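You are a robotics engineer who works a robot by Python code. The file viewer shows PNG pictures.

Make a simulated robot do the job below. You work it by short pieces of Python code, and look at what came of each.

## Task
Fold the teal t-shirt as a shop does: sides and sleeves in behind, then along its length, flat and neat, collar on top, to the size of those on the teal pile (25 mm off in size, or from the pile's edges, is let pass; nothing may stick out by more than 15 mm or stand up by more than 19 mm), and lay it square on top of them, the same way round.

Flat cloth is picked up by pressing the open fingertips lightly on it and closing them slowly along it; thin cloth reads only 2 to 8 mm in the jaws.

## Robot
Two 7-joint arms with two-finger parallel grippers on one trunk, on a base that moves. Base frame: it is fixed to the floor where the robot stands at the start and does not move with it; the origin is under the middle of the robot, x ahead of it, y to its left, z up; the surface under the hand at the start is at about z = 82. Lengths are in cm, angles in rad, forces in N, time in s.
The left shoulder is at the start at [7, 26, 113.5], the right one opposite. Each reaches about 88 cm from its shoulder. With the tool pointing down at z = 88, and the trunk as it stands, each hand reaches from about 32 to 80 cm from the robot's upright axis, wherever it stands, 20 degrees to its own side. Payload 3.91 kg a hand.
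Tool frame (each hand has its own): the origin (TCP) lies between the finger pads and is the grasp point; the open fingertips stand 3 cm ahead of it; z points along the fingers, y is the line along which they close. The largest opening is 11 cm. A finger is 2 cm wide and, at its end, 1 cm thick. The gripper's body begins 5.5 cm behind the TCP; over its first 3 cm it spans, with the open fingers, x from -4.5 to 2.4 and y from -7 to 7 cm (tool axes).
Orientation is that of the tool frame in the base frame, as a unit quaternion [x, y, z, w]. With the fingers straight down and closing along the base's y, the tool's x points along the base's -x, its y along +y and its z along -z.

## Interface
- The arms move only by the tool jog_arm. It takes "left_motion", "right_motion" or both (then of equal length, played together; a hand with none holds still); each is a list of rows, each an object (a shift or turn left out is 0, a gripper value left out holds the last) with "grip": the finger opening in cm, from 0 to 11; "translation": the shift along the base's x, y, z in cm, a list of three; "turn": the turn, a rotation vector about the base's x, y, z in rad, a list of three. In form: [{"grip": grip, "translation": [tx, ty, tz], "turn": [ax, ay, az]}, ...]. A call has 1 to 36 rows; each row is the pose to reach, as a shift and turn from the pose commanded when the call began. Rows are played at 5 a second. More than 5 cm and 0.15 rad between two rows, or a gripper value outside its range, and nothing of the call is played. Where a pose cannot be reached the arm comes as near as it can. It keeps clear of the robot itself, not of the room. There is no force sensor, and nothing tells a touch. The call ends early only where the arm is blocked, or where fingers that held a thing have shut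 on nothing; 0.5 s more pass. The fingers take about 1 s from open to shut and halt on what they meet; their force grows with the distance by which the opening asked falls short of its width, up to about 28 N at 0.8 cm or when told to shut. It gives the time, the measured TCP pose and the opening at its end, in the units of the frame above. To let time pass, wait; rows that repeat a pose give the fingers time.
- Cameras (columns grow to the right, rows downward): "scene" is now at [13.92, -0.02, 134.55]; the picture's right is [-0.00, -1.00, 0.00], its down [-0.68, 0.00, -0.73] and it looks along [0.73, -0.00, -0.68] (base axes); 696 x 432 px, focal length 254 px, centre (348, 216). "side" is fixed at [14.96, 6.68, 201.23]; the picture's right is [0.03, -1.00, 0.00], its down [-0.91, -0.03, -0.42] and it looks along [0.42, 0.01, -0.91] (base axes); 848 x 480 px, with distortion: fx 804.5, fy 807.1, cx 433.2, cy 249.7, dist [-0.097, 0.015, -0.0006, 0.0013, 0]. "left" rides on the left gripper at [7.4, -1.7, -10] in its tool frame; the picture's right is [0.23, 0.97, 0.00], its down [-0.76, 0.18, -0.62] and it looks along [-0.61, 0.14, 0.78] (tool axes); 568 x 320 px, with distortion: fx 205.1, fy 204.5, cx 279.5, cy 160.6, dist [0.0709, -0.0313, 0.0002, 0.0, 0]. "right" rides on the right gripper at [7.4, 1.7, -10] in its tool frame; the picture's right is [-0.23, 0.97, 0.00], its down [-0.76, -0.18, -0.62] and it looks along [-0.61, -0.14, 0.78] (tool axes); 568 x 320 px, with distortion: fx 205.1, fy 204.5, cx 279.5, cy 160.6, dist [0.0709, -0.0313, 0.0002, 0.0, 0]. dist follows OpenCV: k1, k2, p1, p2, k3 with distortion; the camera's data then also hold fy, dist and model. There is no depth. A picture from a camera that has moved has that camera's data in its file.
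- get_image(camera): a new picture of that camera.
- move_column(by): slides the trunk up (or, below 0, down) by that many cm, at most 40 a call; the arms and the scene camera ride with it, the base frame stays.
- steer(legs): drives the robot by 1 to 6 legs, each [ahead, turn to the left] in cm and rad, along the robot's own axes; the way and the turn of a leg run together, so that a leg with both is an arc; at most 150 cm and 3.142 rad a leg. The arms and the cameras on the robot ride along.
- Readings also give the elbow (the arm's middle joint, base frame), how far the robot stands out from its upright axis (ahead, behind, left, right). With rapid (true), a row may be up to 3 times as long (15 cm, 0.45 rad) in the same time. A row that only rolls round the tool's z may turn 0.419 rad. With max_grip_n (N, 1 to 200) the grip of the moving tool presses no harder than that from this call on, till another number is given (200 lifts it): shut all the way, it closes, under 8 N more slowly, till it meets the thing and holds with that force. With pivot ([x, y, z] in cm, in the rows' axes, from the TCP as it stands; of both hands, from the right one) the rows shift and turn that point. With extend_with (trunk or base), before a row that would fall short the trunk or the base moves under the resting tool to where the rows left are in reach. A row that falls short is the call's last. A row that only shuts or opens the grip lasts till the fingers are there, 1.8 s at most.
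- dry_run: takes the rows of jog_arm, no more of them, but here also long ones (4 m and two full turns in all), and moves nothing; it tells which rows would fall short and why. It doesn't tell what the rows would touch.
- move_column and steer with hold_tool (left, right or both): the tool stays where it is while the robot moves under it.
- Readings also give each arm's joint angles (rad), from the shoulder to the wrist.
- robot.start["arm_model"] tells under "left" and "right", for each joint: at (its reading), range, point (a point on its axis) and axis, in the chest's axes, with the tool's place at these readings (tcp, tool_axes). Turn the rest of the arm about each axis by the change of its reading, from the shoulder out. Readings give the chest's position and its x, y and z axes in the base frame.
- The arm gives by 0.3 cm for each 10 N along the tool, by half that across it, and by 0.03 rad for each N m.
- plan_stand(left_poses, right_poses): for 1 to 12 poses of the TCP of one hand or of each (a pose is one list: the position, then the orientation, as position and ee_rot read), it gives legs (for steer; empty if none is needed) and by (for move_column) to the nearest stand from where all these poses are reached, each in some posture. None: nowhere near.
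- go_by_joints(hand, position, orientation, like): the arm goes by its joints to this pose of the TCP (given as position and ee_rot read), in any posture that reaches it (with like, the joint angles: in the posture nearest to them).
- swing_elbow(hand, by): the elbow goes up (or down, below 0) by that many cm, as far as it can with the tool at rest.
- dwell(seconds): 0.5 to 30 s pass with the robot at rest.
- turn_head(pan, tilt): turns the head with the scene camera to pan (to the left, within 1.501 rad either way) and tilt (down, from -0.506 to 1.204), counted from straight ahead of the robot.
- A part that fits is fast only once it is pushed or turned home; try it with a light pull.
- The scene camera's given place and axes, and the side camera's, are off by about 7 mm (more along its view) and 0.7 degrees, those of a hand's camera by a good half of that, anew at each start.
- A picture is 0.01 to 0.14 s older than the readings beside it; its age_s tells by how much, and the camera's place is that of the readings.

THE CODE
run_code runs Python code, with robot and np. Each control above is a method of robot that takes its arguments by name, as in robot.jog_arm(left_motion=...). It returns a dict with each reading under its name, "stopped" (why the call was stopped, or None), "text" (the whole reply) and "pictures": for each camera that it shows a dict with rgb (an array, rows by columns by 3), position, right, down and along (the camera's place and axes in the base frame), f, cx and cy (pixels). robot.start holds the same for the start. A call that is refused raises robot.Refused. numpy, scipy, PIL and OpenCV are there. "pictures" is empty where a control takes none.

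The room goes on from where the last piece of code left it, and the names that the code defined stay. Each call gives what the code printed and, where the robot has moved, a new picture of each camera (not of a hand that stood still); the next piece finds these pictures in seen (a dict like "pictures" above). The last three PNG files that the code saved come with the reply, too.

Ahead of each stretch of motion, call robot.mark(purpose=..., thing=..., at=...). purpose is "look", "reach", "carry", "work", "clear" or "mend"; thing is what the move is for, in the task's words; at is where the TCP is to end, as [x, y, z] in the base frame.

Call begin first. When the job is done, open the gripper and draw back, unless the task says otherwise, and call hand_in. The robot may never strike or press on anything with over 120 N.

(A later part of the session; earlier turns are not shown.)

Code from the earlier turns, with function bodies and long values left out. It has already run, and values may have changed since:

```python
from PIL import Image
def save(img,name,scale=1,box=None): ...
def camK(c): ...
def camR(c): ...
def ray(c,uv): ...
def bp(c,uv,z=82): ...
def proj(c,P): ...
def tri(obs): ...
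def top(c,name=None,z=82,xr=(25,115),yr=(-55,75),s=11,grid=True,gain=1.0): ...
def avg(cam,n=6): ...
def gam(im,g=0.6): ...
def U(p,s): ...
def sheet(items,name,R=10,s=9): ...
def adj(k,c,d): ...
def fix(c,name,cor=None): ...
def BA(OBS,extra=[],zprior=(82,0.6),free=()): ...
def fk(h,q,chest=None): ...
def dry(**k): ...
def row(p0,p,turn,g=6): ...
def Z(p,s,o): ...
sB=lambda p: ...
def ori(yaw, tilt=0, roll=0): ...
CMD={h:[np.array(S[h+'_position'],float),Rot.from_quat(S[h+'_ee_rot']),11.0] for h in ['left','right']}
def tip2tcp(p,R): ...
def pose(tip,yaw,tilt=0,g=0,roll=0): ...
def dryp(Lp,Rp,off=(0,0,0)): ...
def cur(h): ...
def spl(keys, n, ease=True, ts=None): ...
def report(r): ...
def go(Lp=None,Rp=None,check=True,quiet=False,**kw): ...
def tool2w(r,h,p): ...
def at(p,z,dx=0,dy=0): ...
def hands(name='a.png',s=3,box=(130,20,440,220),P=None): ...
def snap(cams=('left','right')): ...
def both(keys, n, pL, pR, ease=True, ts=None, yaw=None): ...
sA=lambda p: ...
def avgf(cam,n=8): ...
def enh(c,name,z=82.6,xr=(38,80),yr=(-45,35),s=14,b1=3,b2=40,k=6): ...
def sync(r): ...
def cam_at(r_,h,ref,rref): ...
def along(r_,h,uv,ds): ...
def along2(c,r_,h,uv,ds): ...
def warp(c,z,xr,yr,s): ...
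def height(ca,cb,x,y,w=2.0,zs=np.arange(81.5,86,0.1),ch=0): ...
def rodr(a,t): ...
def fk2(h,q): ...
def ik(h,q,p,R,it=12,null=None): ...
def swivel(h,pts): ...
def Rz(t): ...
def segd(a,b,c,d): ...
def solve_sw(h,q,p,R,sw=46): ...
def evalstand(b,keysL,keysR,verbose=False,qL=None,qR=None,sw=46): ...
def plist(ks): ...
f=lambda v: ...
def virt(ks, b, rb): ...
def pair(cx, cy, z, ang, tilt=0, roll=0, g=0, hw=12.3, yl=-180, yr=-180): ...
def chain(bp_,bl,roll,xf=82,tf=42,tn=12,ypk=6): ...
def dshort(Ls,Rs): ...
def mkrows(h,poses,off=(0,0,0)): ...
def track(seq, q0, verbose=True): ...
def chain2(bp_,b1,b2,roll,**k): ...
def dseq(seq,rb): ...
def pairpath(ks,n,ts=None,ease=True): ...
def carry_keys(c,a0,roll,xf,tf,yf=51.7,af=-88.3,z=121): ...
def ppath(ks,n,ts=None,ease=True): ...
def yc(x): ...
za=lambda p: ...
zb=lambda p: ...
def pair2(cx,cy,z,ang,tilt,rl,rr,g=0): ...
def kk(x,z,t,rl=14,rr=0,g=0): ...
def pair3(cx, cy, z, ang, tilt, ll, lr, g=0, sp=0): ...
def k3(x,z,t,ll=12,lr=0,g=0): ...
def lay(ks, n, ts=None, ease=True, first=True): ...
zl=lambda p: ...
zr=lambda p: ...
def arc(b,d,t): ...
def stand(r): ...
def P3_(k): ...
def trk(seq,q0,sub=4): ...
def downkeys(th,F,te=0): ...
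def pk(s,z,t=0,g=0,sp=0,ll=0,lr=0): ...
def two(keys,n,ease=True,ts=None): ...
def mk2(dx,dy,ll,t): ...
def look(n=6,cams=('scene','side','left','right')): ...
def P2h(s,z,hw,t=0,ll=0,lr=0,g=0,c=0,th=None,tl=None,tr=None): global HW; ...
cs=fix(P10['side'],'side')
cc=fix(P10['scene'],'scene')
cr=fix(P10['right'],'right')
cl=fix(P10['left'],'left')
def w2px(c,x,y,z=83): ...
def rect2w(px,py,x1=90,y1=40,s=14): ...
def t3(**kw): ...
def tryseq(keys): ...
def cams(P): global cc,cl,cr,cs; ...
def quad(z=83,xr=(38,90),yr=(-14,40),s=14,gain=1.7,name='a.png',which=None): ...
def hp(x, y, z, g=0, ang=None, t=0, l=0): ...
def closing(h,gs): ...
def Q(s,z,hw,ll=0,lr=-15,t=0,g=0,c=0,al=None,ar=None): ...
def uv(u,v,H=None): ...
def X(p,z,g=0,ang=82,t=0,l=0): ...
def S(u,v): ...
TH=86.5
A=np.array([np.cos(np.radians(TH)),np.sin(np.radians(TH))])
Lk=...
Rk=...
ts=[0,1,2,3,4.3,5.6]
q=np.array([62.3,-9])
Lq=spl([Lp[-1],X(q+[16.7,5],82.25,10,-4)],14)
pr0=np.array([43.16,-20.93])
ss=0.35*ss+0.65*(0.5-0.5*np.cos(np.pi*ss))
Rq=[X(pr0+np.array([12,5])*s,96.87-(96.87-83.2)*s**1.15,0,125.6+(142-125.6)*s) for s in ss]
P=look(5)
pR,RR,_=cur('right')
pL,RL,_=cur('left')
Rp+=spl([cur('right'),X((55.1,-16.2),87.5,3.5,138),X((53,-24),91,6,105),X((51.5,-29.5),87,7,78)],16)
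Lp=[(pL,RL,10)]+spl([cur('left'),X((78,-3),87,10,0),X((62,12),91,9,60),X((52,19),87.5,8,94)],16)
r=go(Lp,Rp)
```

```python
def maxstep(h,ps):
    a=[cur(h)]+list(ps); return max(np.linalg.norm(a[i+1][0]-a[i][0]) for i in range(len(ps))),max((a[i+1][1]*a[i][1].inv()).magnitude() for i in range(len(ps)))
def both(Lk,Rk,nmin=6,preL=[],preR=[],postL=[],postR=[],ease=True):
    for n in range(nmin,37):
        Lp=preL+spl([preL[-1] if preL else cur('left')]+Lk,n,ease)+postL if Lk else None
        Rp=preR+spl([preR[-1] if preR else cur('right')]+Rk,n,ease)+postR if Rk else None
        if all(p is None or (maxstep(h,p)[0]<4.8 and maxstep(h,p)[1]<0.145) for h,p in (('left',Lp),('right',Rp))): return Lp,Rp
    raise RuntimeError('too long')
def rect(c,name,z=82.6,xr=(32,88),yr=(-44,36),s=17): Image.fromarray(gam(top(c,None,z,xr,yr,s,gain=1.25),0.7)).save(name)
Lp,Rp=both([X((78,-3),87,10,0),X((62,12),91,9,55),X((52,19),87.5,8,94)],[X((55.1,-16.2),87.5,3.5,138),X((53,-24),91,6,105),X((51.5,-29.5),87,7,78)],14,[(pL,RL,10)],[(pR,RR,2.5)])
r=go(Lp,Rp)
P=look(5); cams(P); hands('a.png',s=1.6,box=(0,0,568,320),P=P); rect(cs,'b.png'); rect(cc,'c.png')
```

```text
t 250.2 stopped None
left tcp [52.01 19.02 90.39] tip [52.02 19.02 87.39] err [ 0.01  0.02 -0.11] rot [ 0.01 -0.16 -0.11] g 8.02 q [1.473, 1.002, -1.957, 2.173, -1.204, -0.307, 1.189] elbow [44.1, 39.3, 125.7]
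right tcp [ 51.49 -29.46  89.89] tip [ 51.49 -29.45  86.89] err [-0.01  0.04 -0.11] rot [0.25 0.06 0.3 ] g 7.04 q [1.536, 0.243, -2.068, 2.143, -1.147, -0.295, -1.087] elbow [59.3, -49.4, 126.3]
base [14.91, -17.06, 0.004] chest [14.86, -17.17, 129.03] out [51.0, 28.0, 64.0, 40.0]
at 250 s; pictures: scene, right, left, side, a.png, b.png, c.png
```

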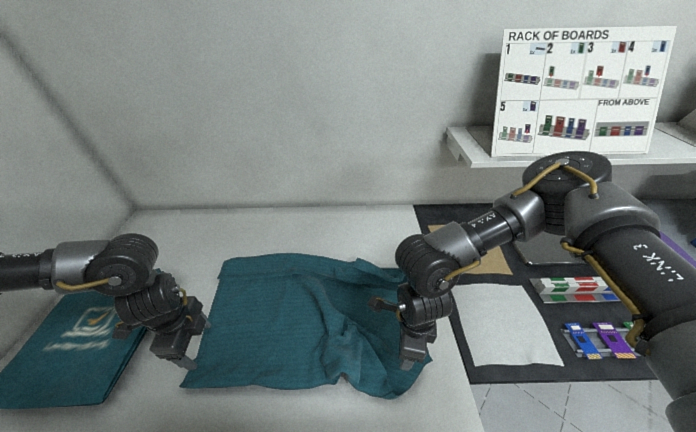

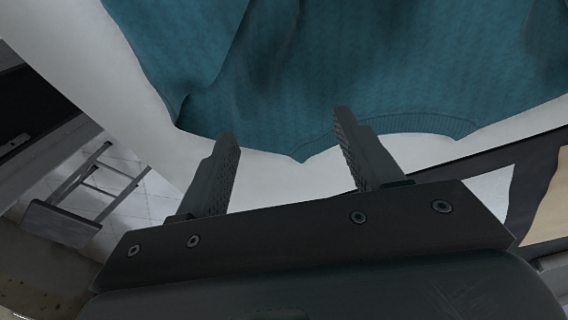

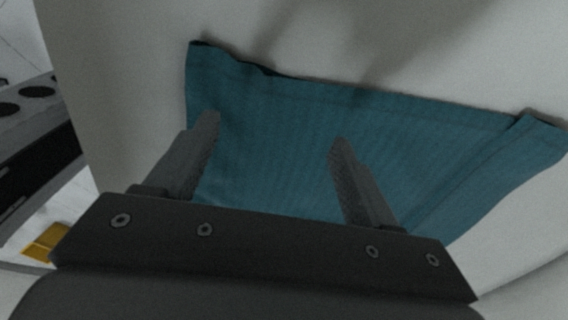

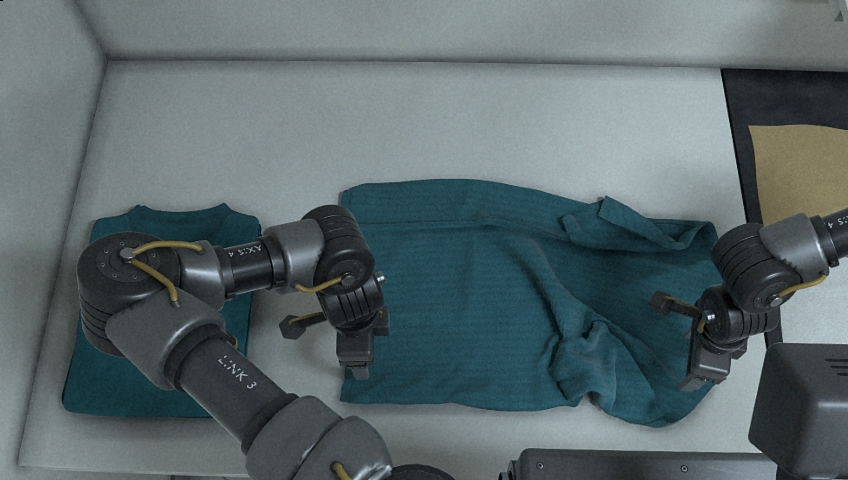

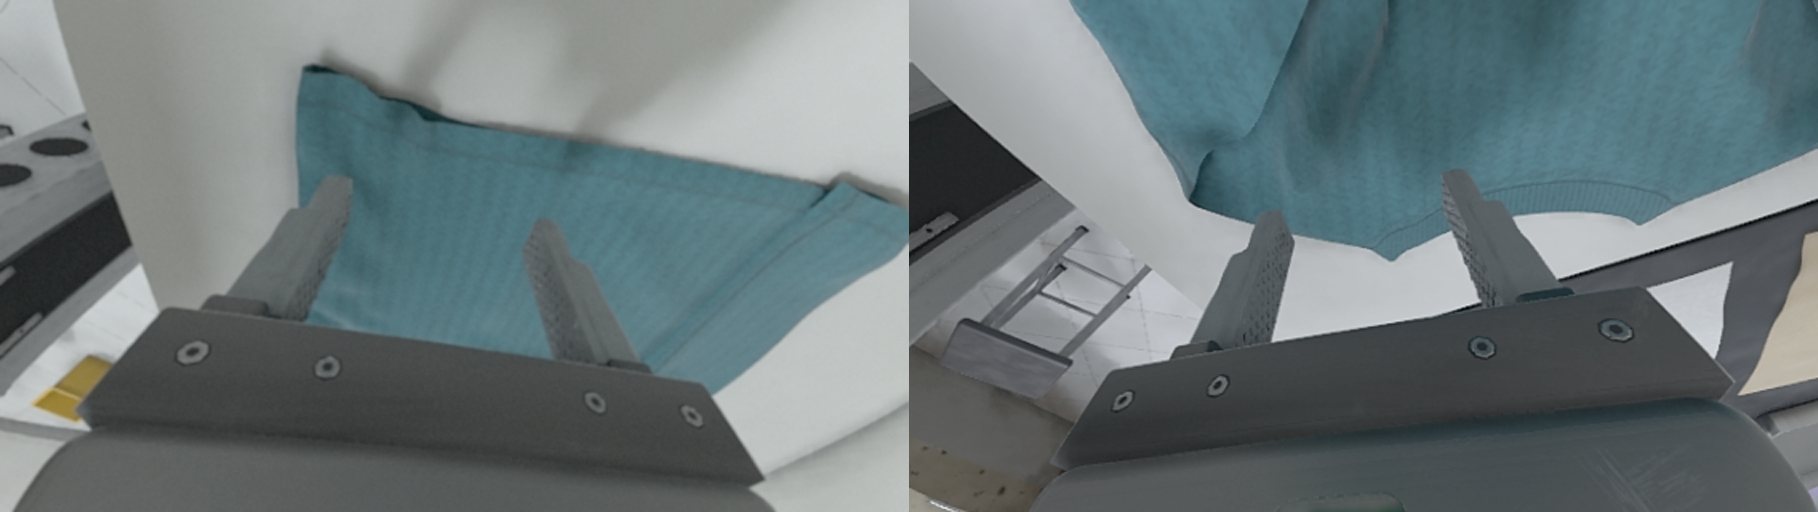

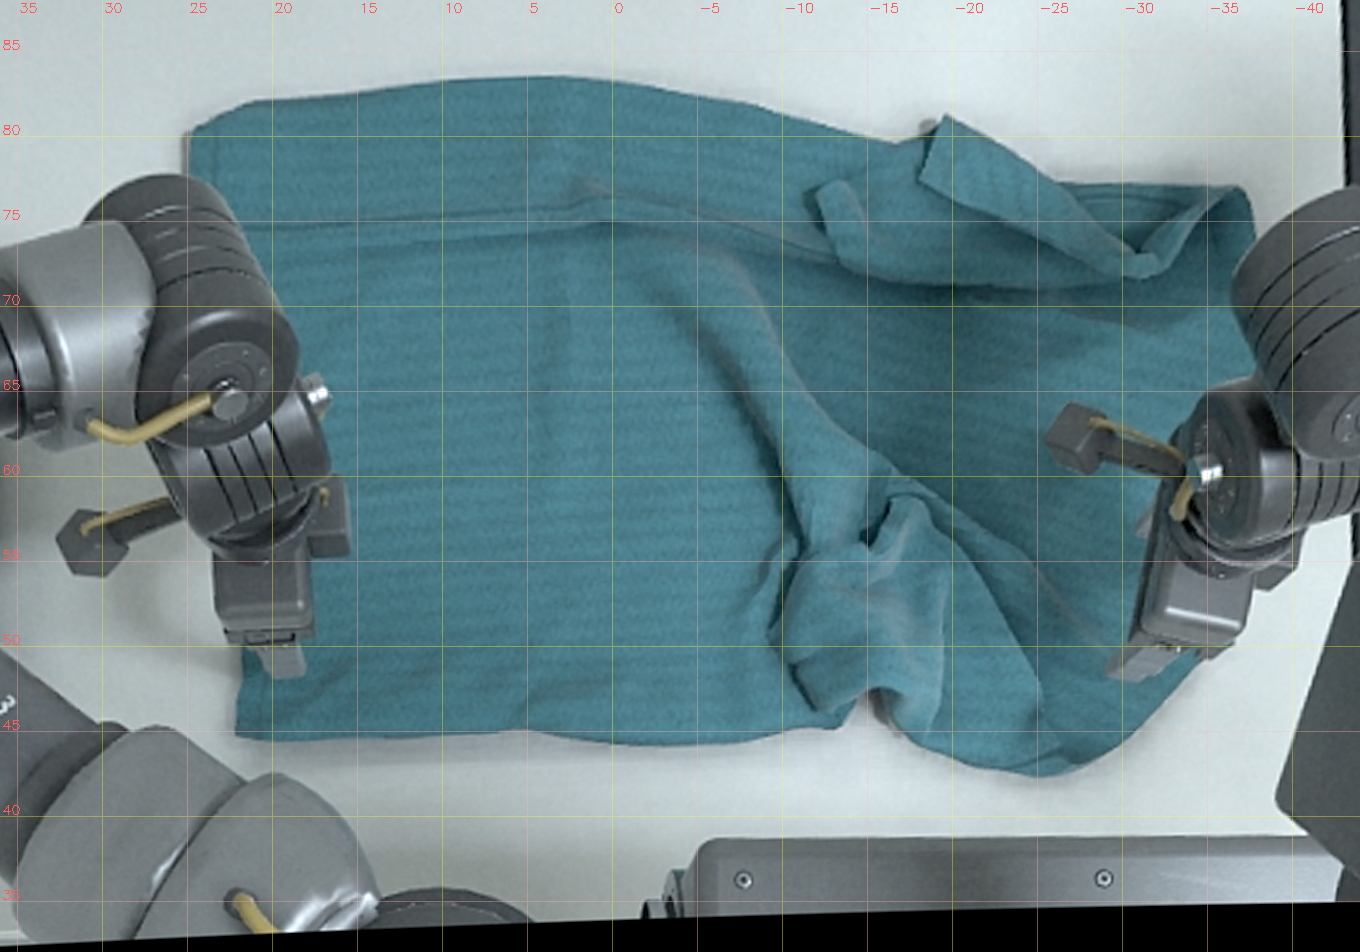

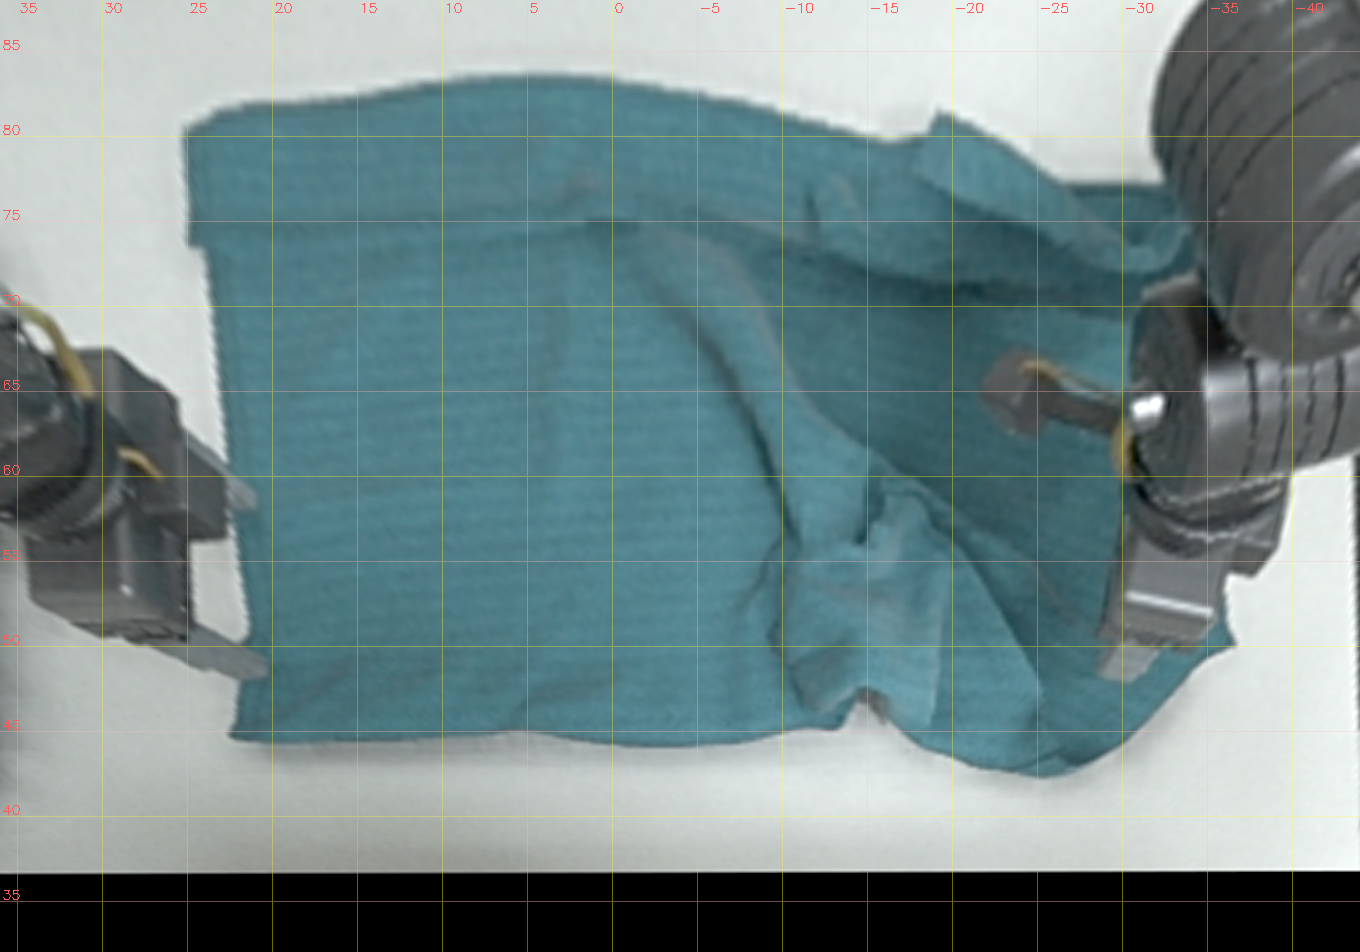

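```python
Lp=spl([cur('left'),X((52,19),82.8,8,94)],4)+[X((52,19),82.15,8,94)]; Rp=spl([cur('right'),X((51.5,-29.5),82.8,7,78)],4)+[X((51.5,-29.5),82.1,7,78)]
Lp+=spl([Lp[-1],X((51.5,28.4),82.15,8,85)],10); Rp+=spl([Rp[-1],X((50.7,-31.5),82.1,7,86)],10)
r=go(Lp,Rp)
P=look(5); cams(P); hands('a.png',s=1.6,box=(0,0,568,320),P=P); rect(cs,'b.png'); rect(cc,'c.png')
```

```text
t 253.5 stopped None
left tcp [51.54 28.26 85.33] tip [51.53 28.24 82.33] err [ 0.04 -0.14  0.18] rot [-0.32  0.18  0.06] g 8.02 q [1.361, 1.178, -1.99, 1.93, -1.012, -0.274, 0.597] elbow [38.0, 42.8, 124.4]
right tcp [ 50.71 -31.37  85.25] tip [ 50.72 -31.35  82.25] err [0.01 0.13 0.15] rot [ 0.4  -0.26  0.11] g 7.04 q [1.431, 0.286, -2.131, 2.082, -1.087, -0.405, -1.333] elbow [58.5, -51.1, 122.4]
base [14.91, -17.06, 0.004] chest [14.77, -17.24, 129.16] out [51.0, 28.0, 68.0, 42.0]
at 254 s; pictures: scene, right, left, side, a.png, b.png, c.png
```

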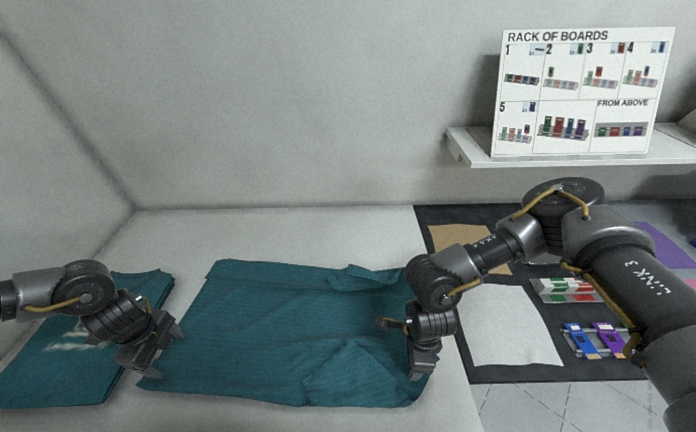

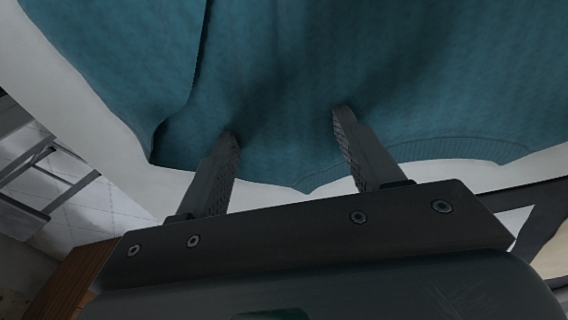

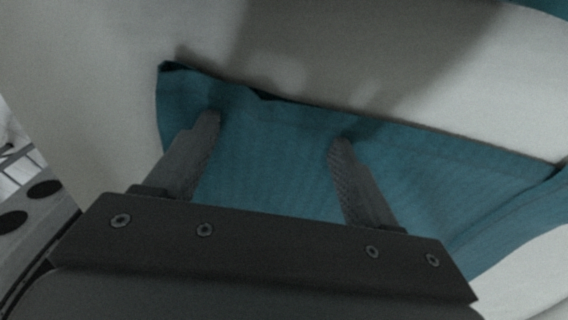

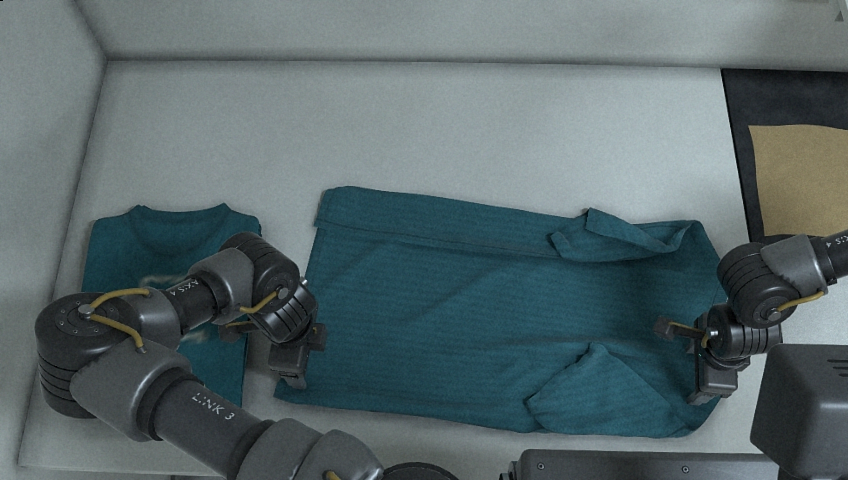

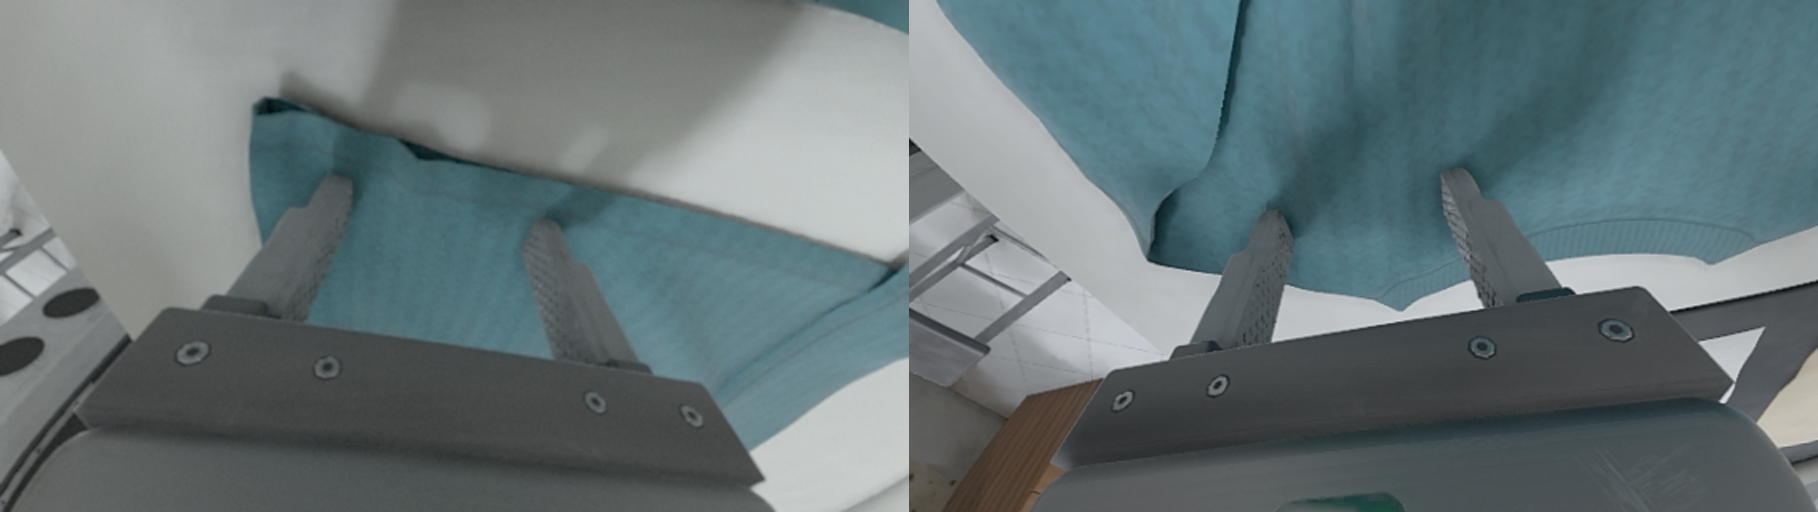

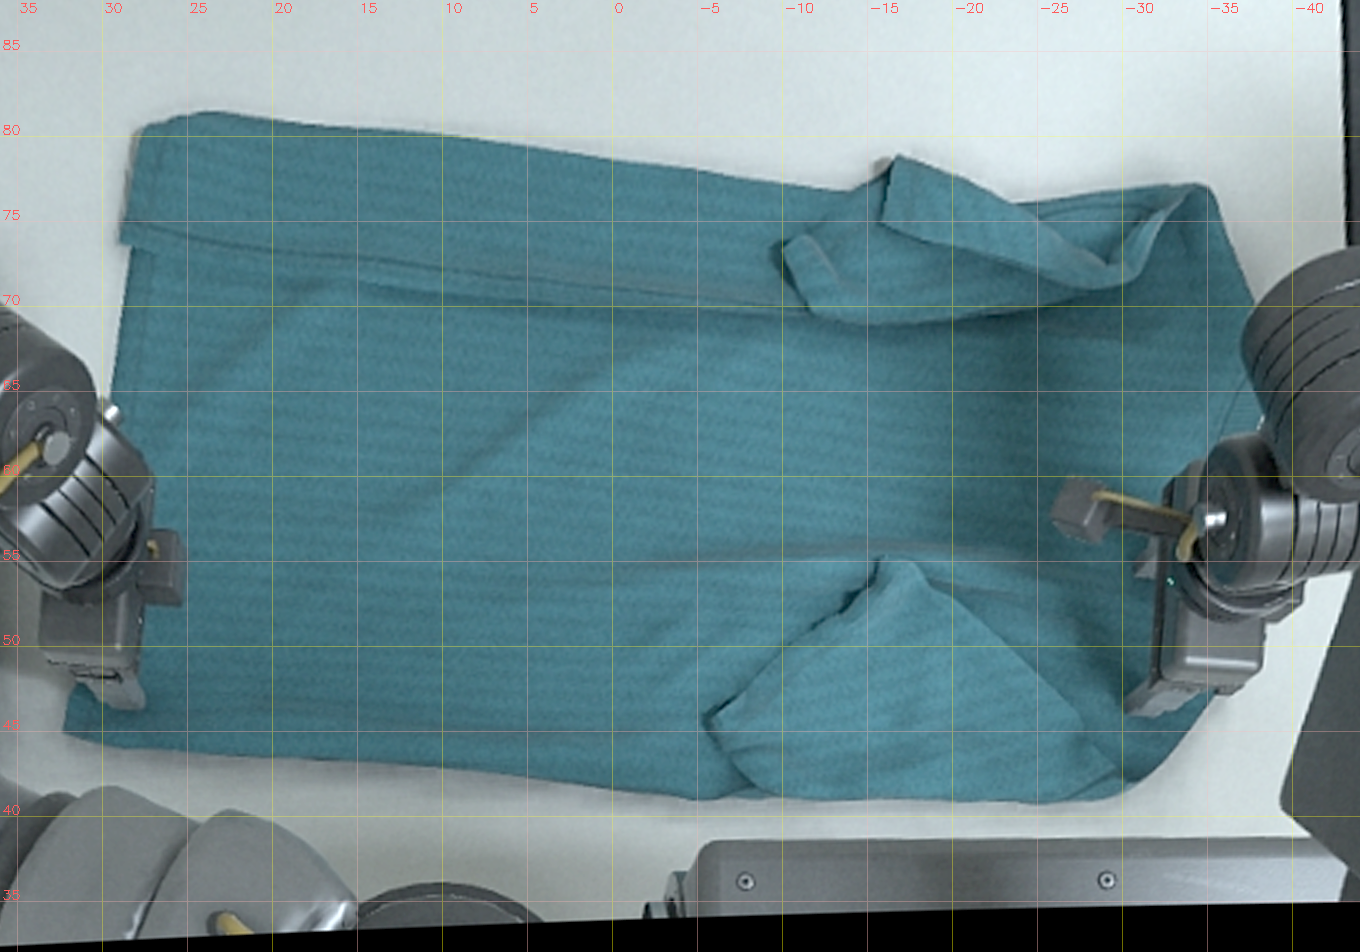

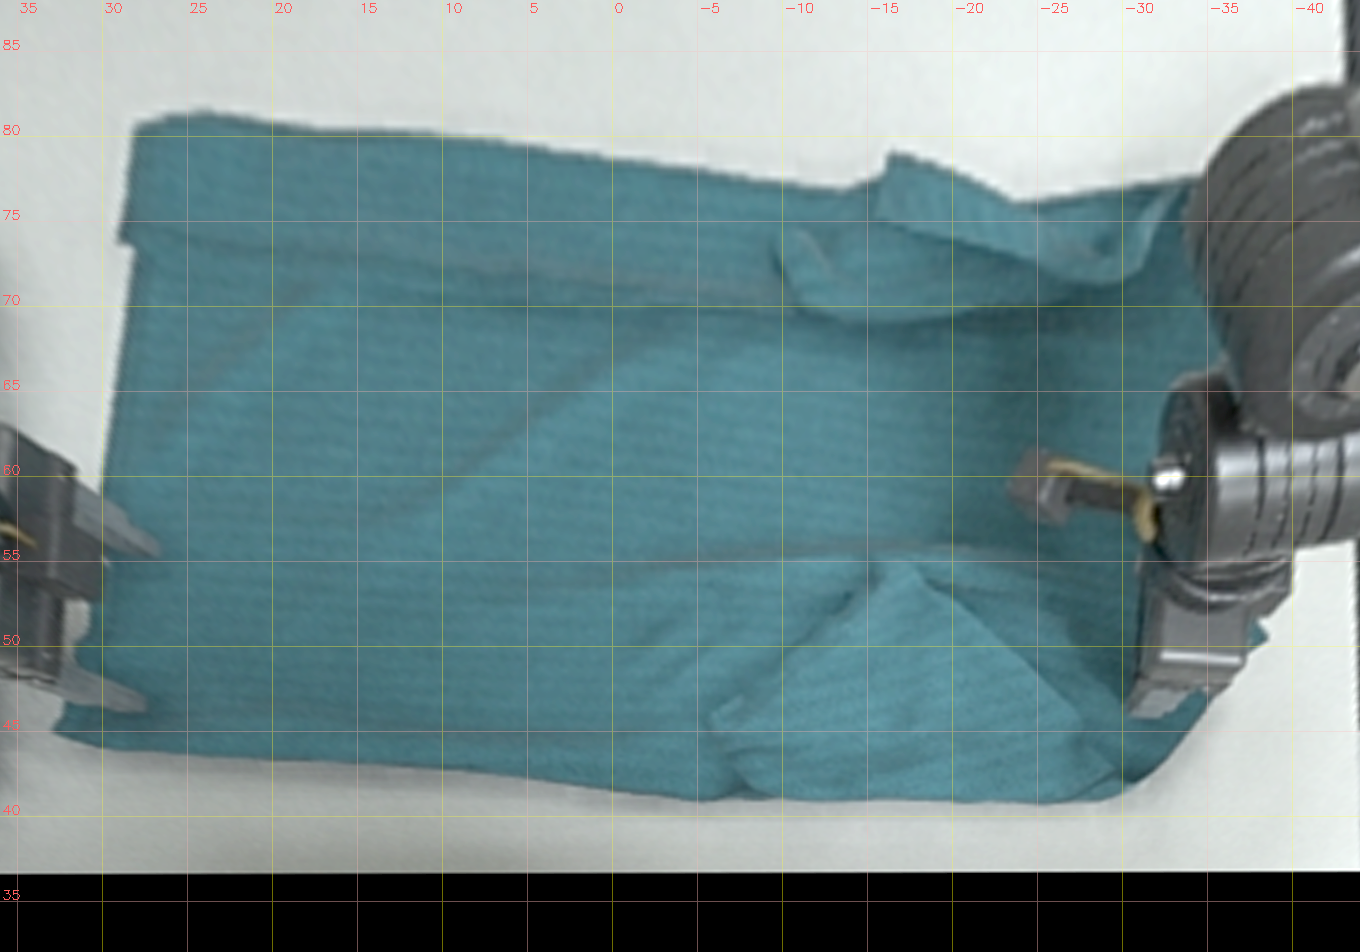

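```python
ax=np.array([np.cos(np.radians(42)),np.sin(np.radians(42))]); E=np.array([52.6,-13.2]); cR=E-1.6*ax; pin=E+16*ax
robot.mark(purpose='mend',thing='teal t-shirt: take the near sleeve alone',at=[cR[0],cR[1],85.4])
Lp,Rp=both([X((52,27.5),86.5,8,84),X((59,11),89,7,62),X(pin,85,6,42)],[X((50.7,-30.8),86.5,7,88),X((51,-22),90,6,112),X(cR,87,5.6,132,t=1.5)],12,postL=[X(pin,82.7,6,42),X(pin,82.1,6,42)],postR=[X(cR,86.6,5.6,132,t=1.5),X(cR,86.5,5.6,132,t=1.5)])
r=go(Lp,Rp)
Pp=P; P=look(5); cams(P); hands('a.png',s=3,box=(130,0,430,220),P=P)
Image.fromarray(np.hstack([gam(top(c,None,82.8,(38,62),(-26,-2),22,gain=1.25),0.7) for c in (cr,cl,fix(Pp['side'],'side'))])).save('b.png')
```

```text
t 257.4 stopped None
left tcp [64.51 -2.54 85.23] tip [64.51 -2.55 82.23] err [ 0.02 -0.05  0.13] rot [-0.15  0.07 -0.06] g 5.85 q [1.41, 0.3, -1.957, 1.58, -1.136, -0.155, 0.428] elbow [58.01, 17.5, 122.0]
right tcp [ 51.42 -14.18  89.46] tip [ 51.37 -14.22  86.46] err [-0.05  0.04 -0.04] rot [ 0.19 -0.12  0.1 ] g 5.64 q [1.55, -0.18, -2.054, 1.787, -1.11, -0.096, -1.927] elbow [58.6, -33.5, 126.9]
base [14.91, -17.06, 0.004] chest [14.8, -17.18, 129.07] out [56.0, 28.0, 42.0, 33.0]
at 257 s; pictures: scene, right, left, side, a.png, b.png
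```

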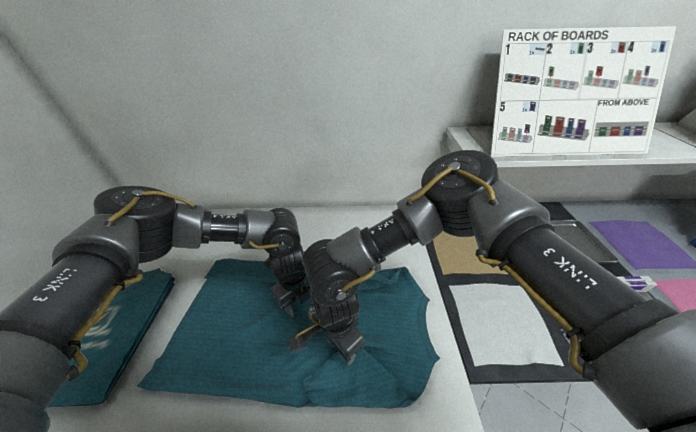

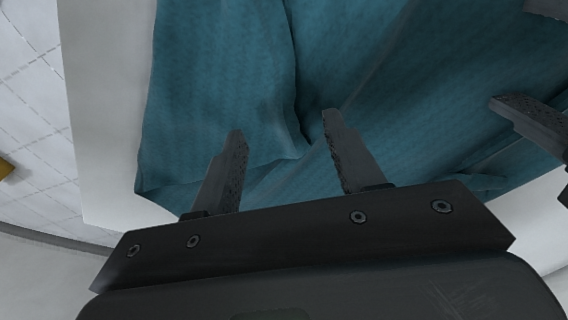

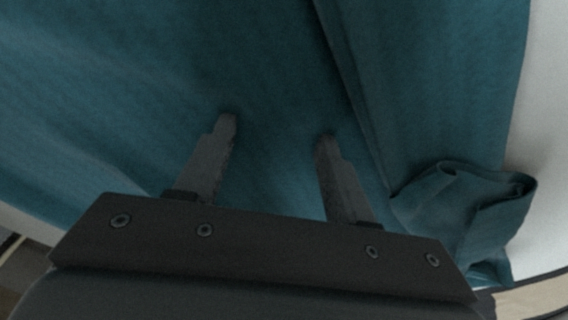

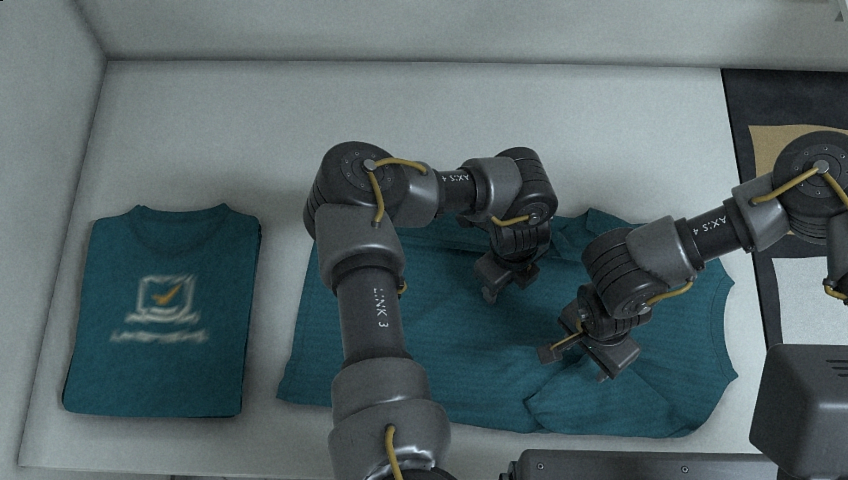

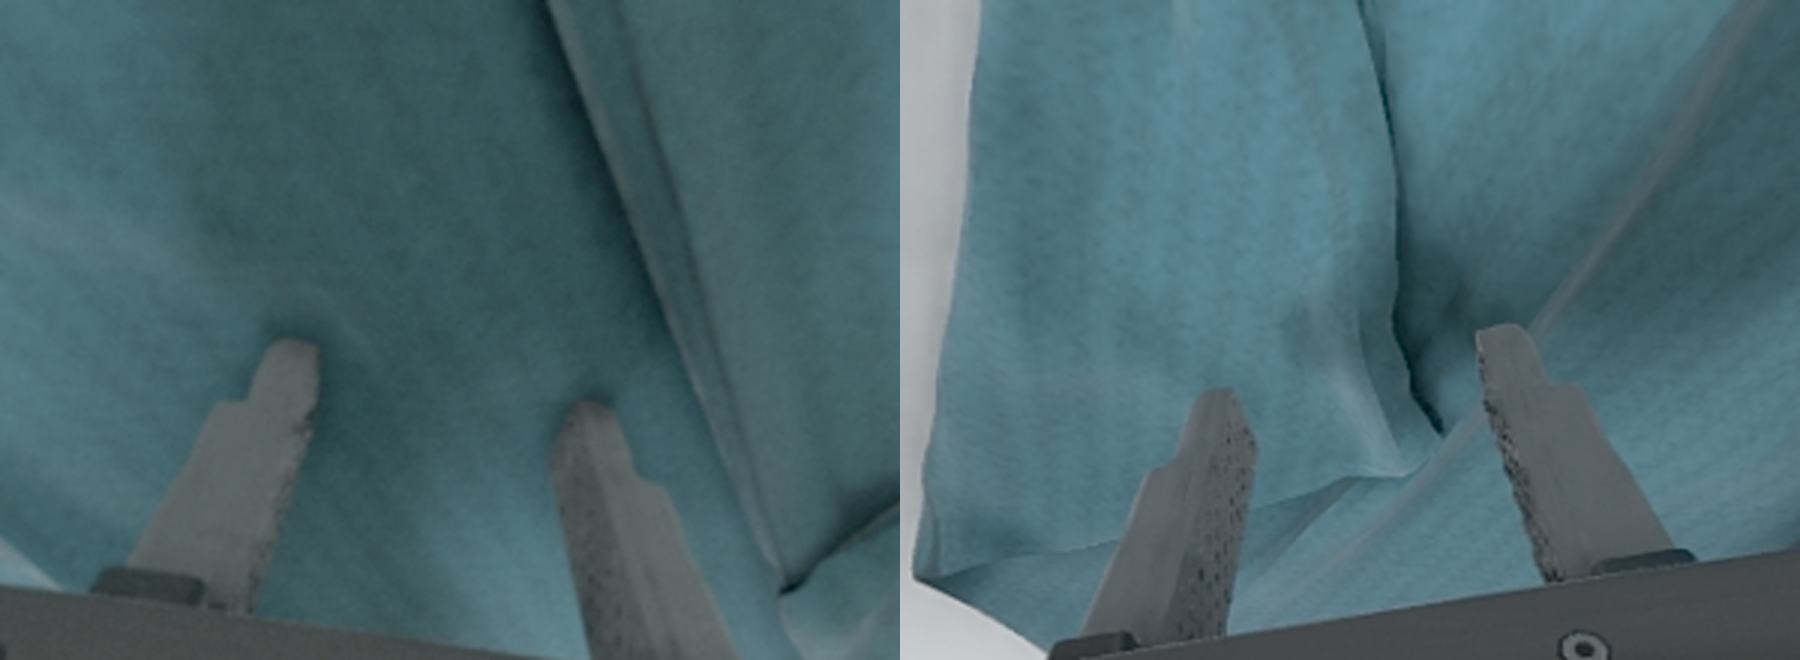

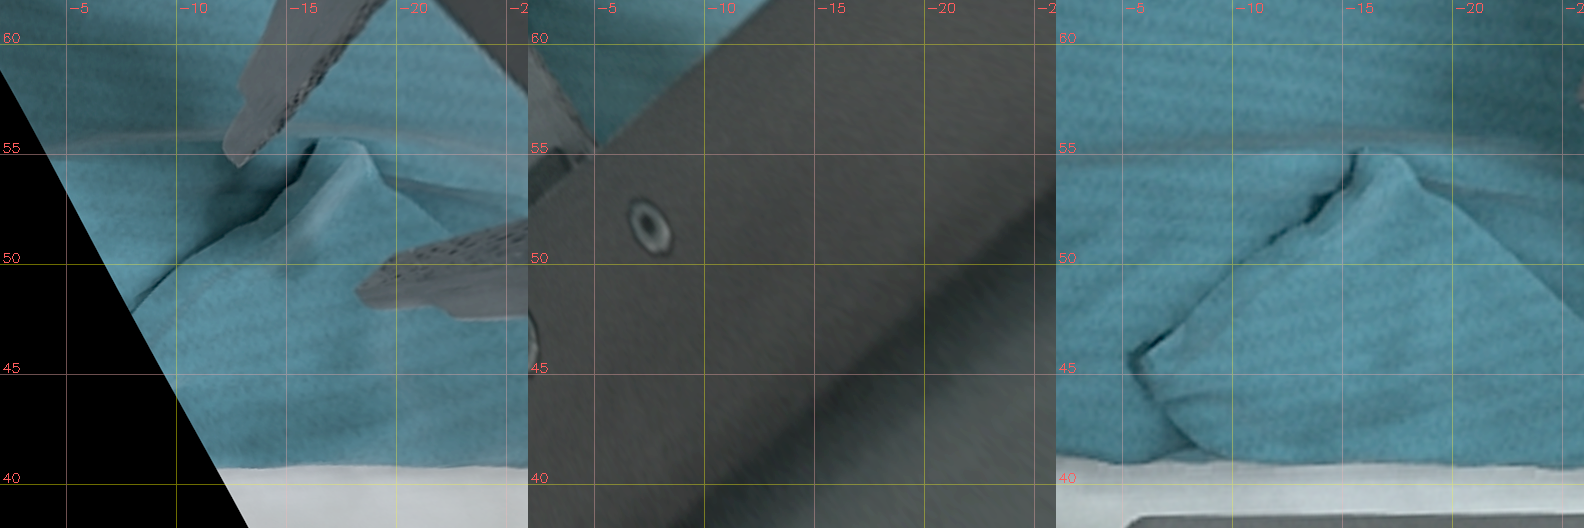

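```python
E=np.array([52.8,-13.6]); pinR=E-4.3*ax
def Rg(g,dz=0): return X(pinR+ax*g/2,82.3+(g/2+0.5)*np.sin(np.radians(2.5))+dz,g,132,t=-2.5)
Rp=spl([cur('right'),Rg(5.6,0.6)],4)+[Rg(5.6)]*5
Lp=[cur('left')]*5+[X(pin+ax*d,82.1,6,42) for d in (0.3,0.7,1.1,1.4)]
r=go(Lp,Rp)
P=look(4,('left','right')); hands('a.png',s=3,box=(130,0,430,220),P=P)
```

```text
t 259.5 stopped None
left tcp [65.44 -1.68 85.24] tip [65.44 -1.69 82.24] err [-0.09 -0.12  0.14] rot [-0.15  0.07 -0.06] g 5.81 q [1.412, 0.312, -1.958, 1.546, -1.127, -0.136, 0.386] elbow [57.9, 18.0, 122.1]
right tcp [ 51.55 -14.65  85.56] tip [ 51.65 -14.57  82.56] err [-0.04  0.04  0.12] rot [-0.11  0.03  0.1 ] g 5.61 q [1.47, -0.164, -2.119, 1.766, -1.049, -0.234, -1.969] elbow [58.5, -34.2, 123.8]
base [14.91, -17.06, 0.004] chest [14.76, -17.21, 129.06] out [57.0, 28.0, 43.0, 33.0]
at 260 s; pictures: scene, right, left, side, a.png
```

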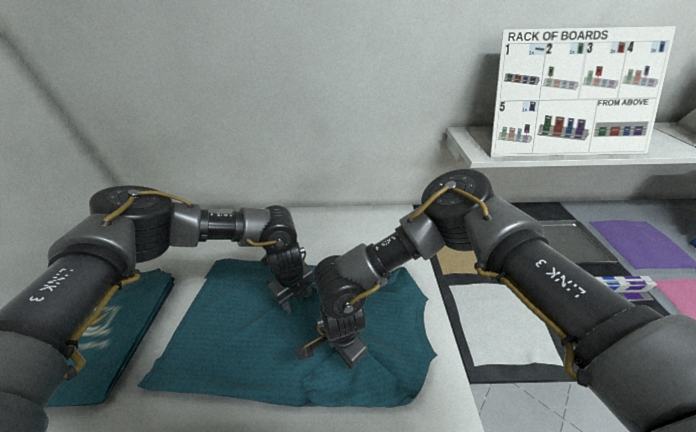

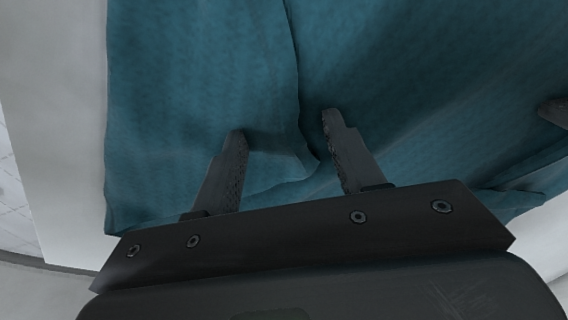

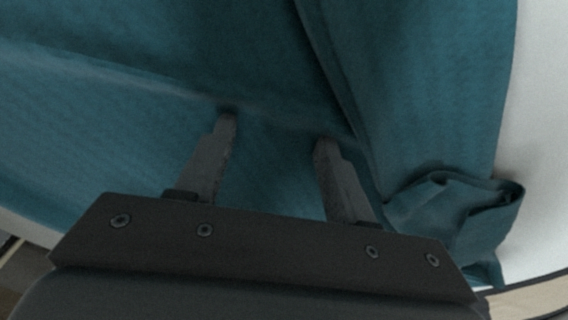

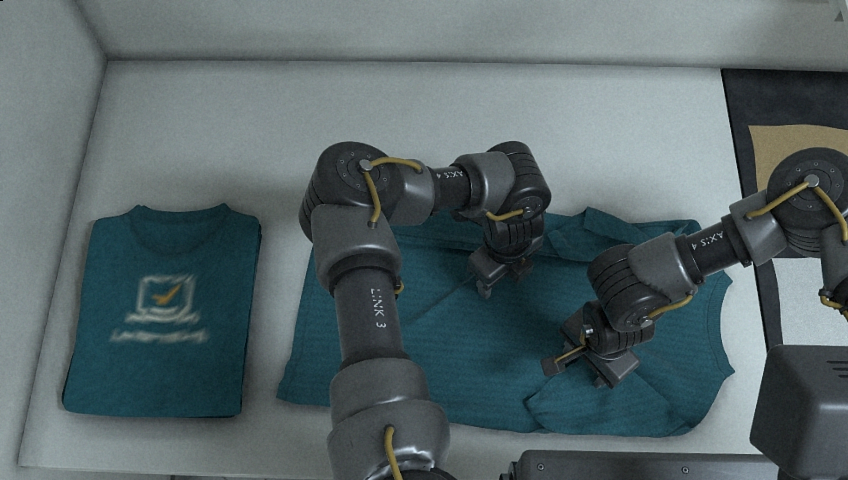

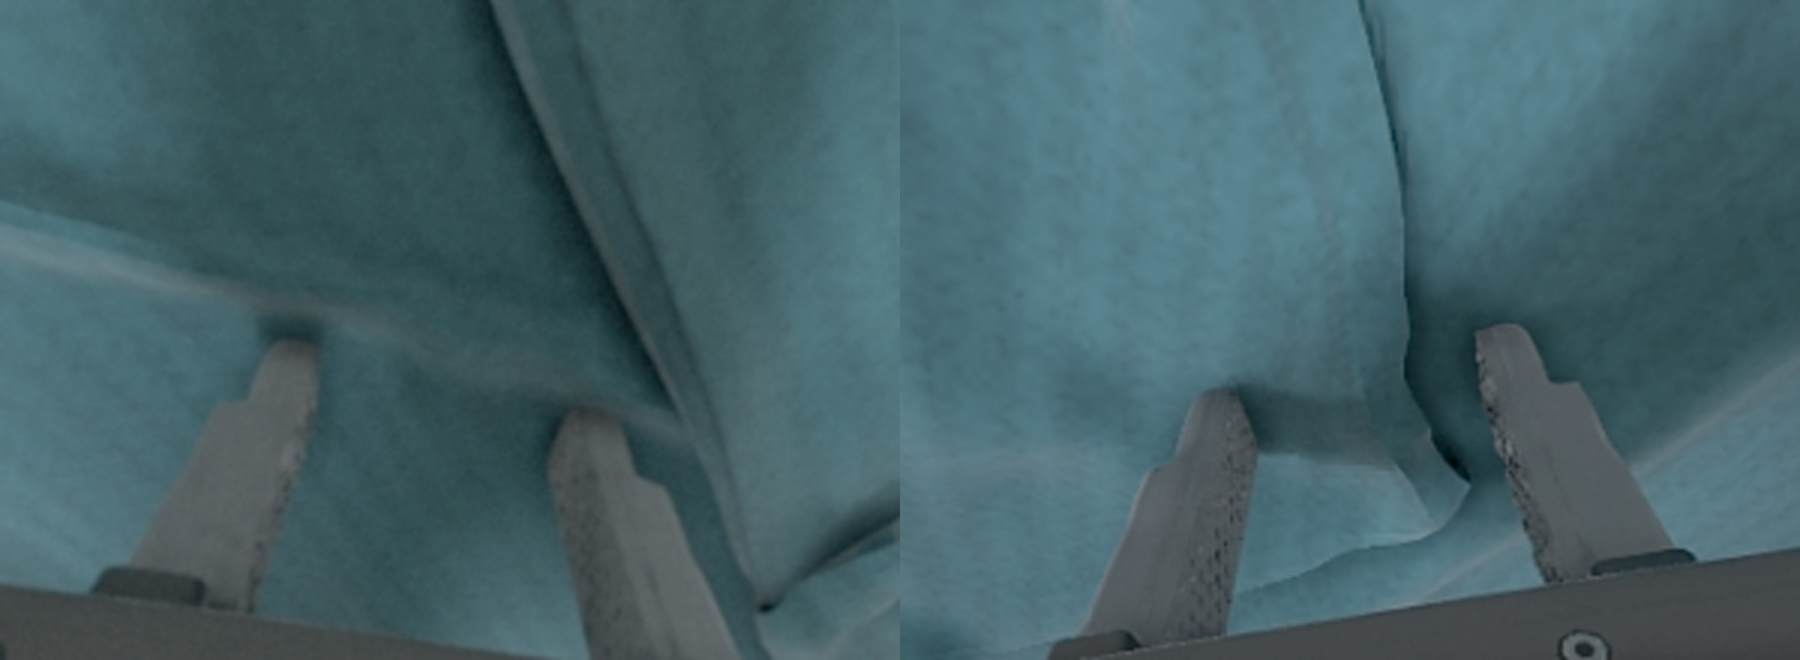

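```python
gr=np.linspace(5.6,1.6,11)[1:]
Rp=[Rg(g,0.25*max(0,(2.8-g)/1.2)) for g in gr]
k=Rg(0.7,0.35); Rp+=[(k[0],k[1],0)]*4
Rp+=spl([Rp[-1],X(pinR+ax*0.3,86,0,132)],4)
r=go(None,Rp,check=False)
P=look(4); hands('a.png',s=3,box=(130,0,430,220),P=P); save(gam(P['scene']['rgb']),'b.png',7,(270,290,440,420))
```

```text
t 263.8 stopped None
left tcp [65.48 -1.65 85.24] tip [65.48 -1.66 82.24] err [-0.05 -0.09  0.14] rot [-0.15  0.07 -0.06] g 5.81 q [1.414, 0.314, -1.958, 1.546, -1.127, -0.136, 0.387] elbow [57.9, 18.0, 122.1]
right tcp [ 49.8  -16.22  88.94] tip [ 49.81 -16.22  85.94] err [-0.03  0.06 -0.06] rot [-0.05 -0.1   0.2 ] g 0.34 q [1.536, -0.145, -2.07, 1.897, -1.11, -0.187, -1.866] elbow [58.9, -34.8, 126.3]
base [14.91, -17.06, 0.004] chest [14.79, -17.21, 129.06] out [57.0, 28.0, 43.0, 32.0]
at 264 s; pictures: scene, right, side, a.png, b.png
```

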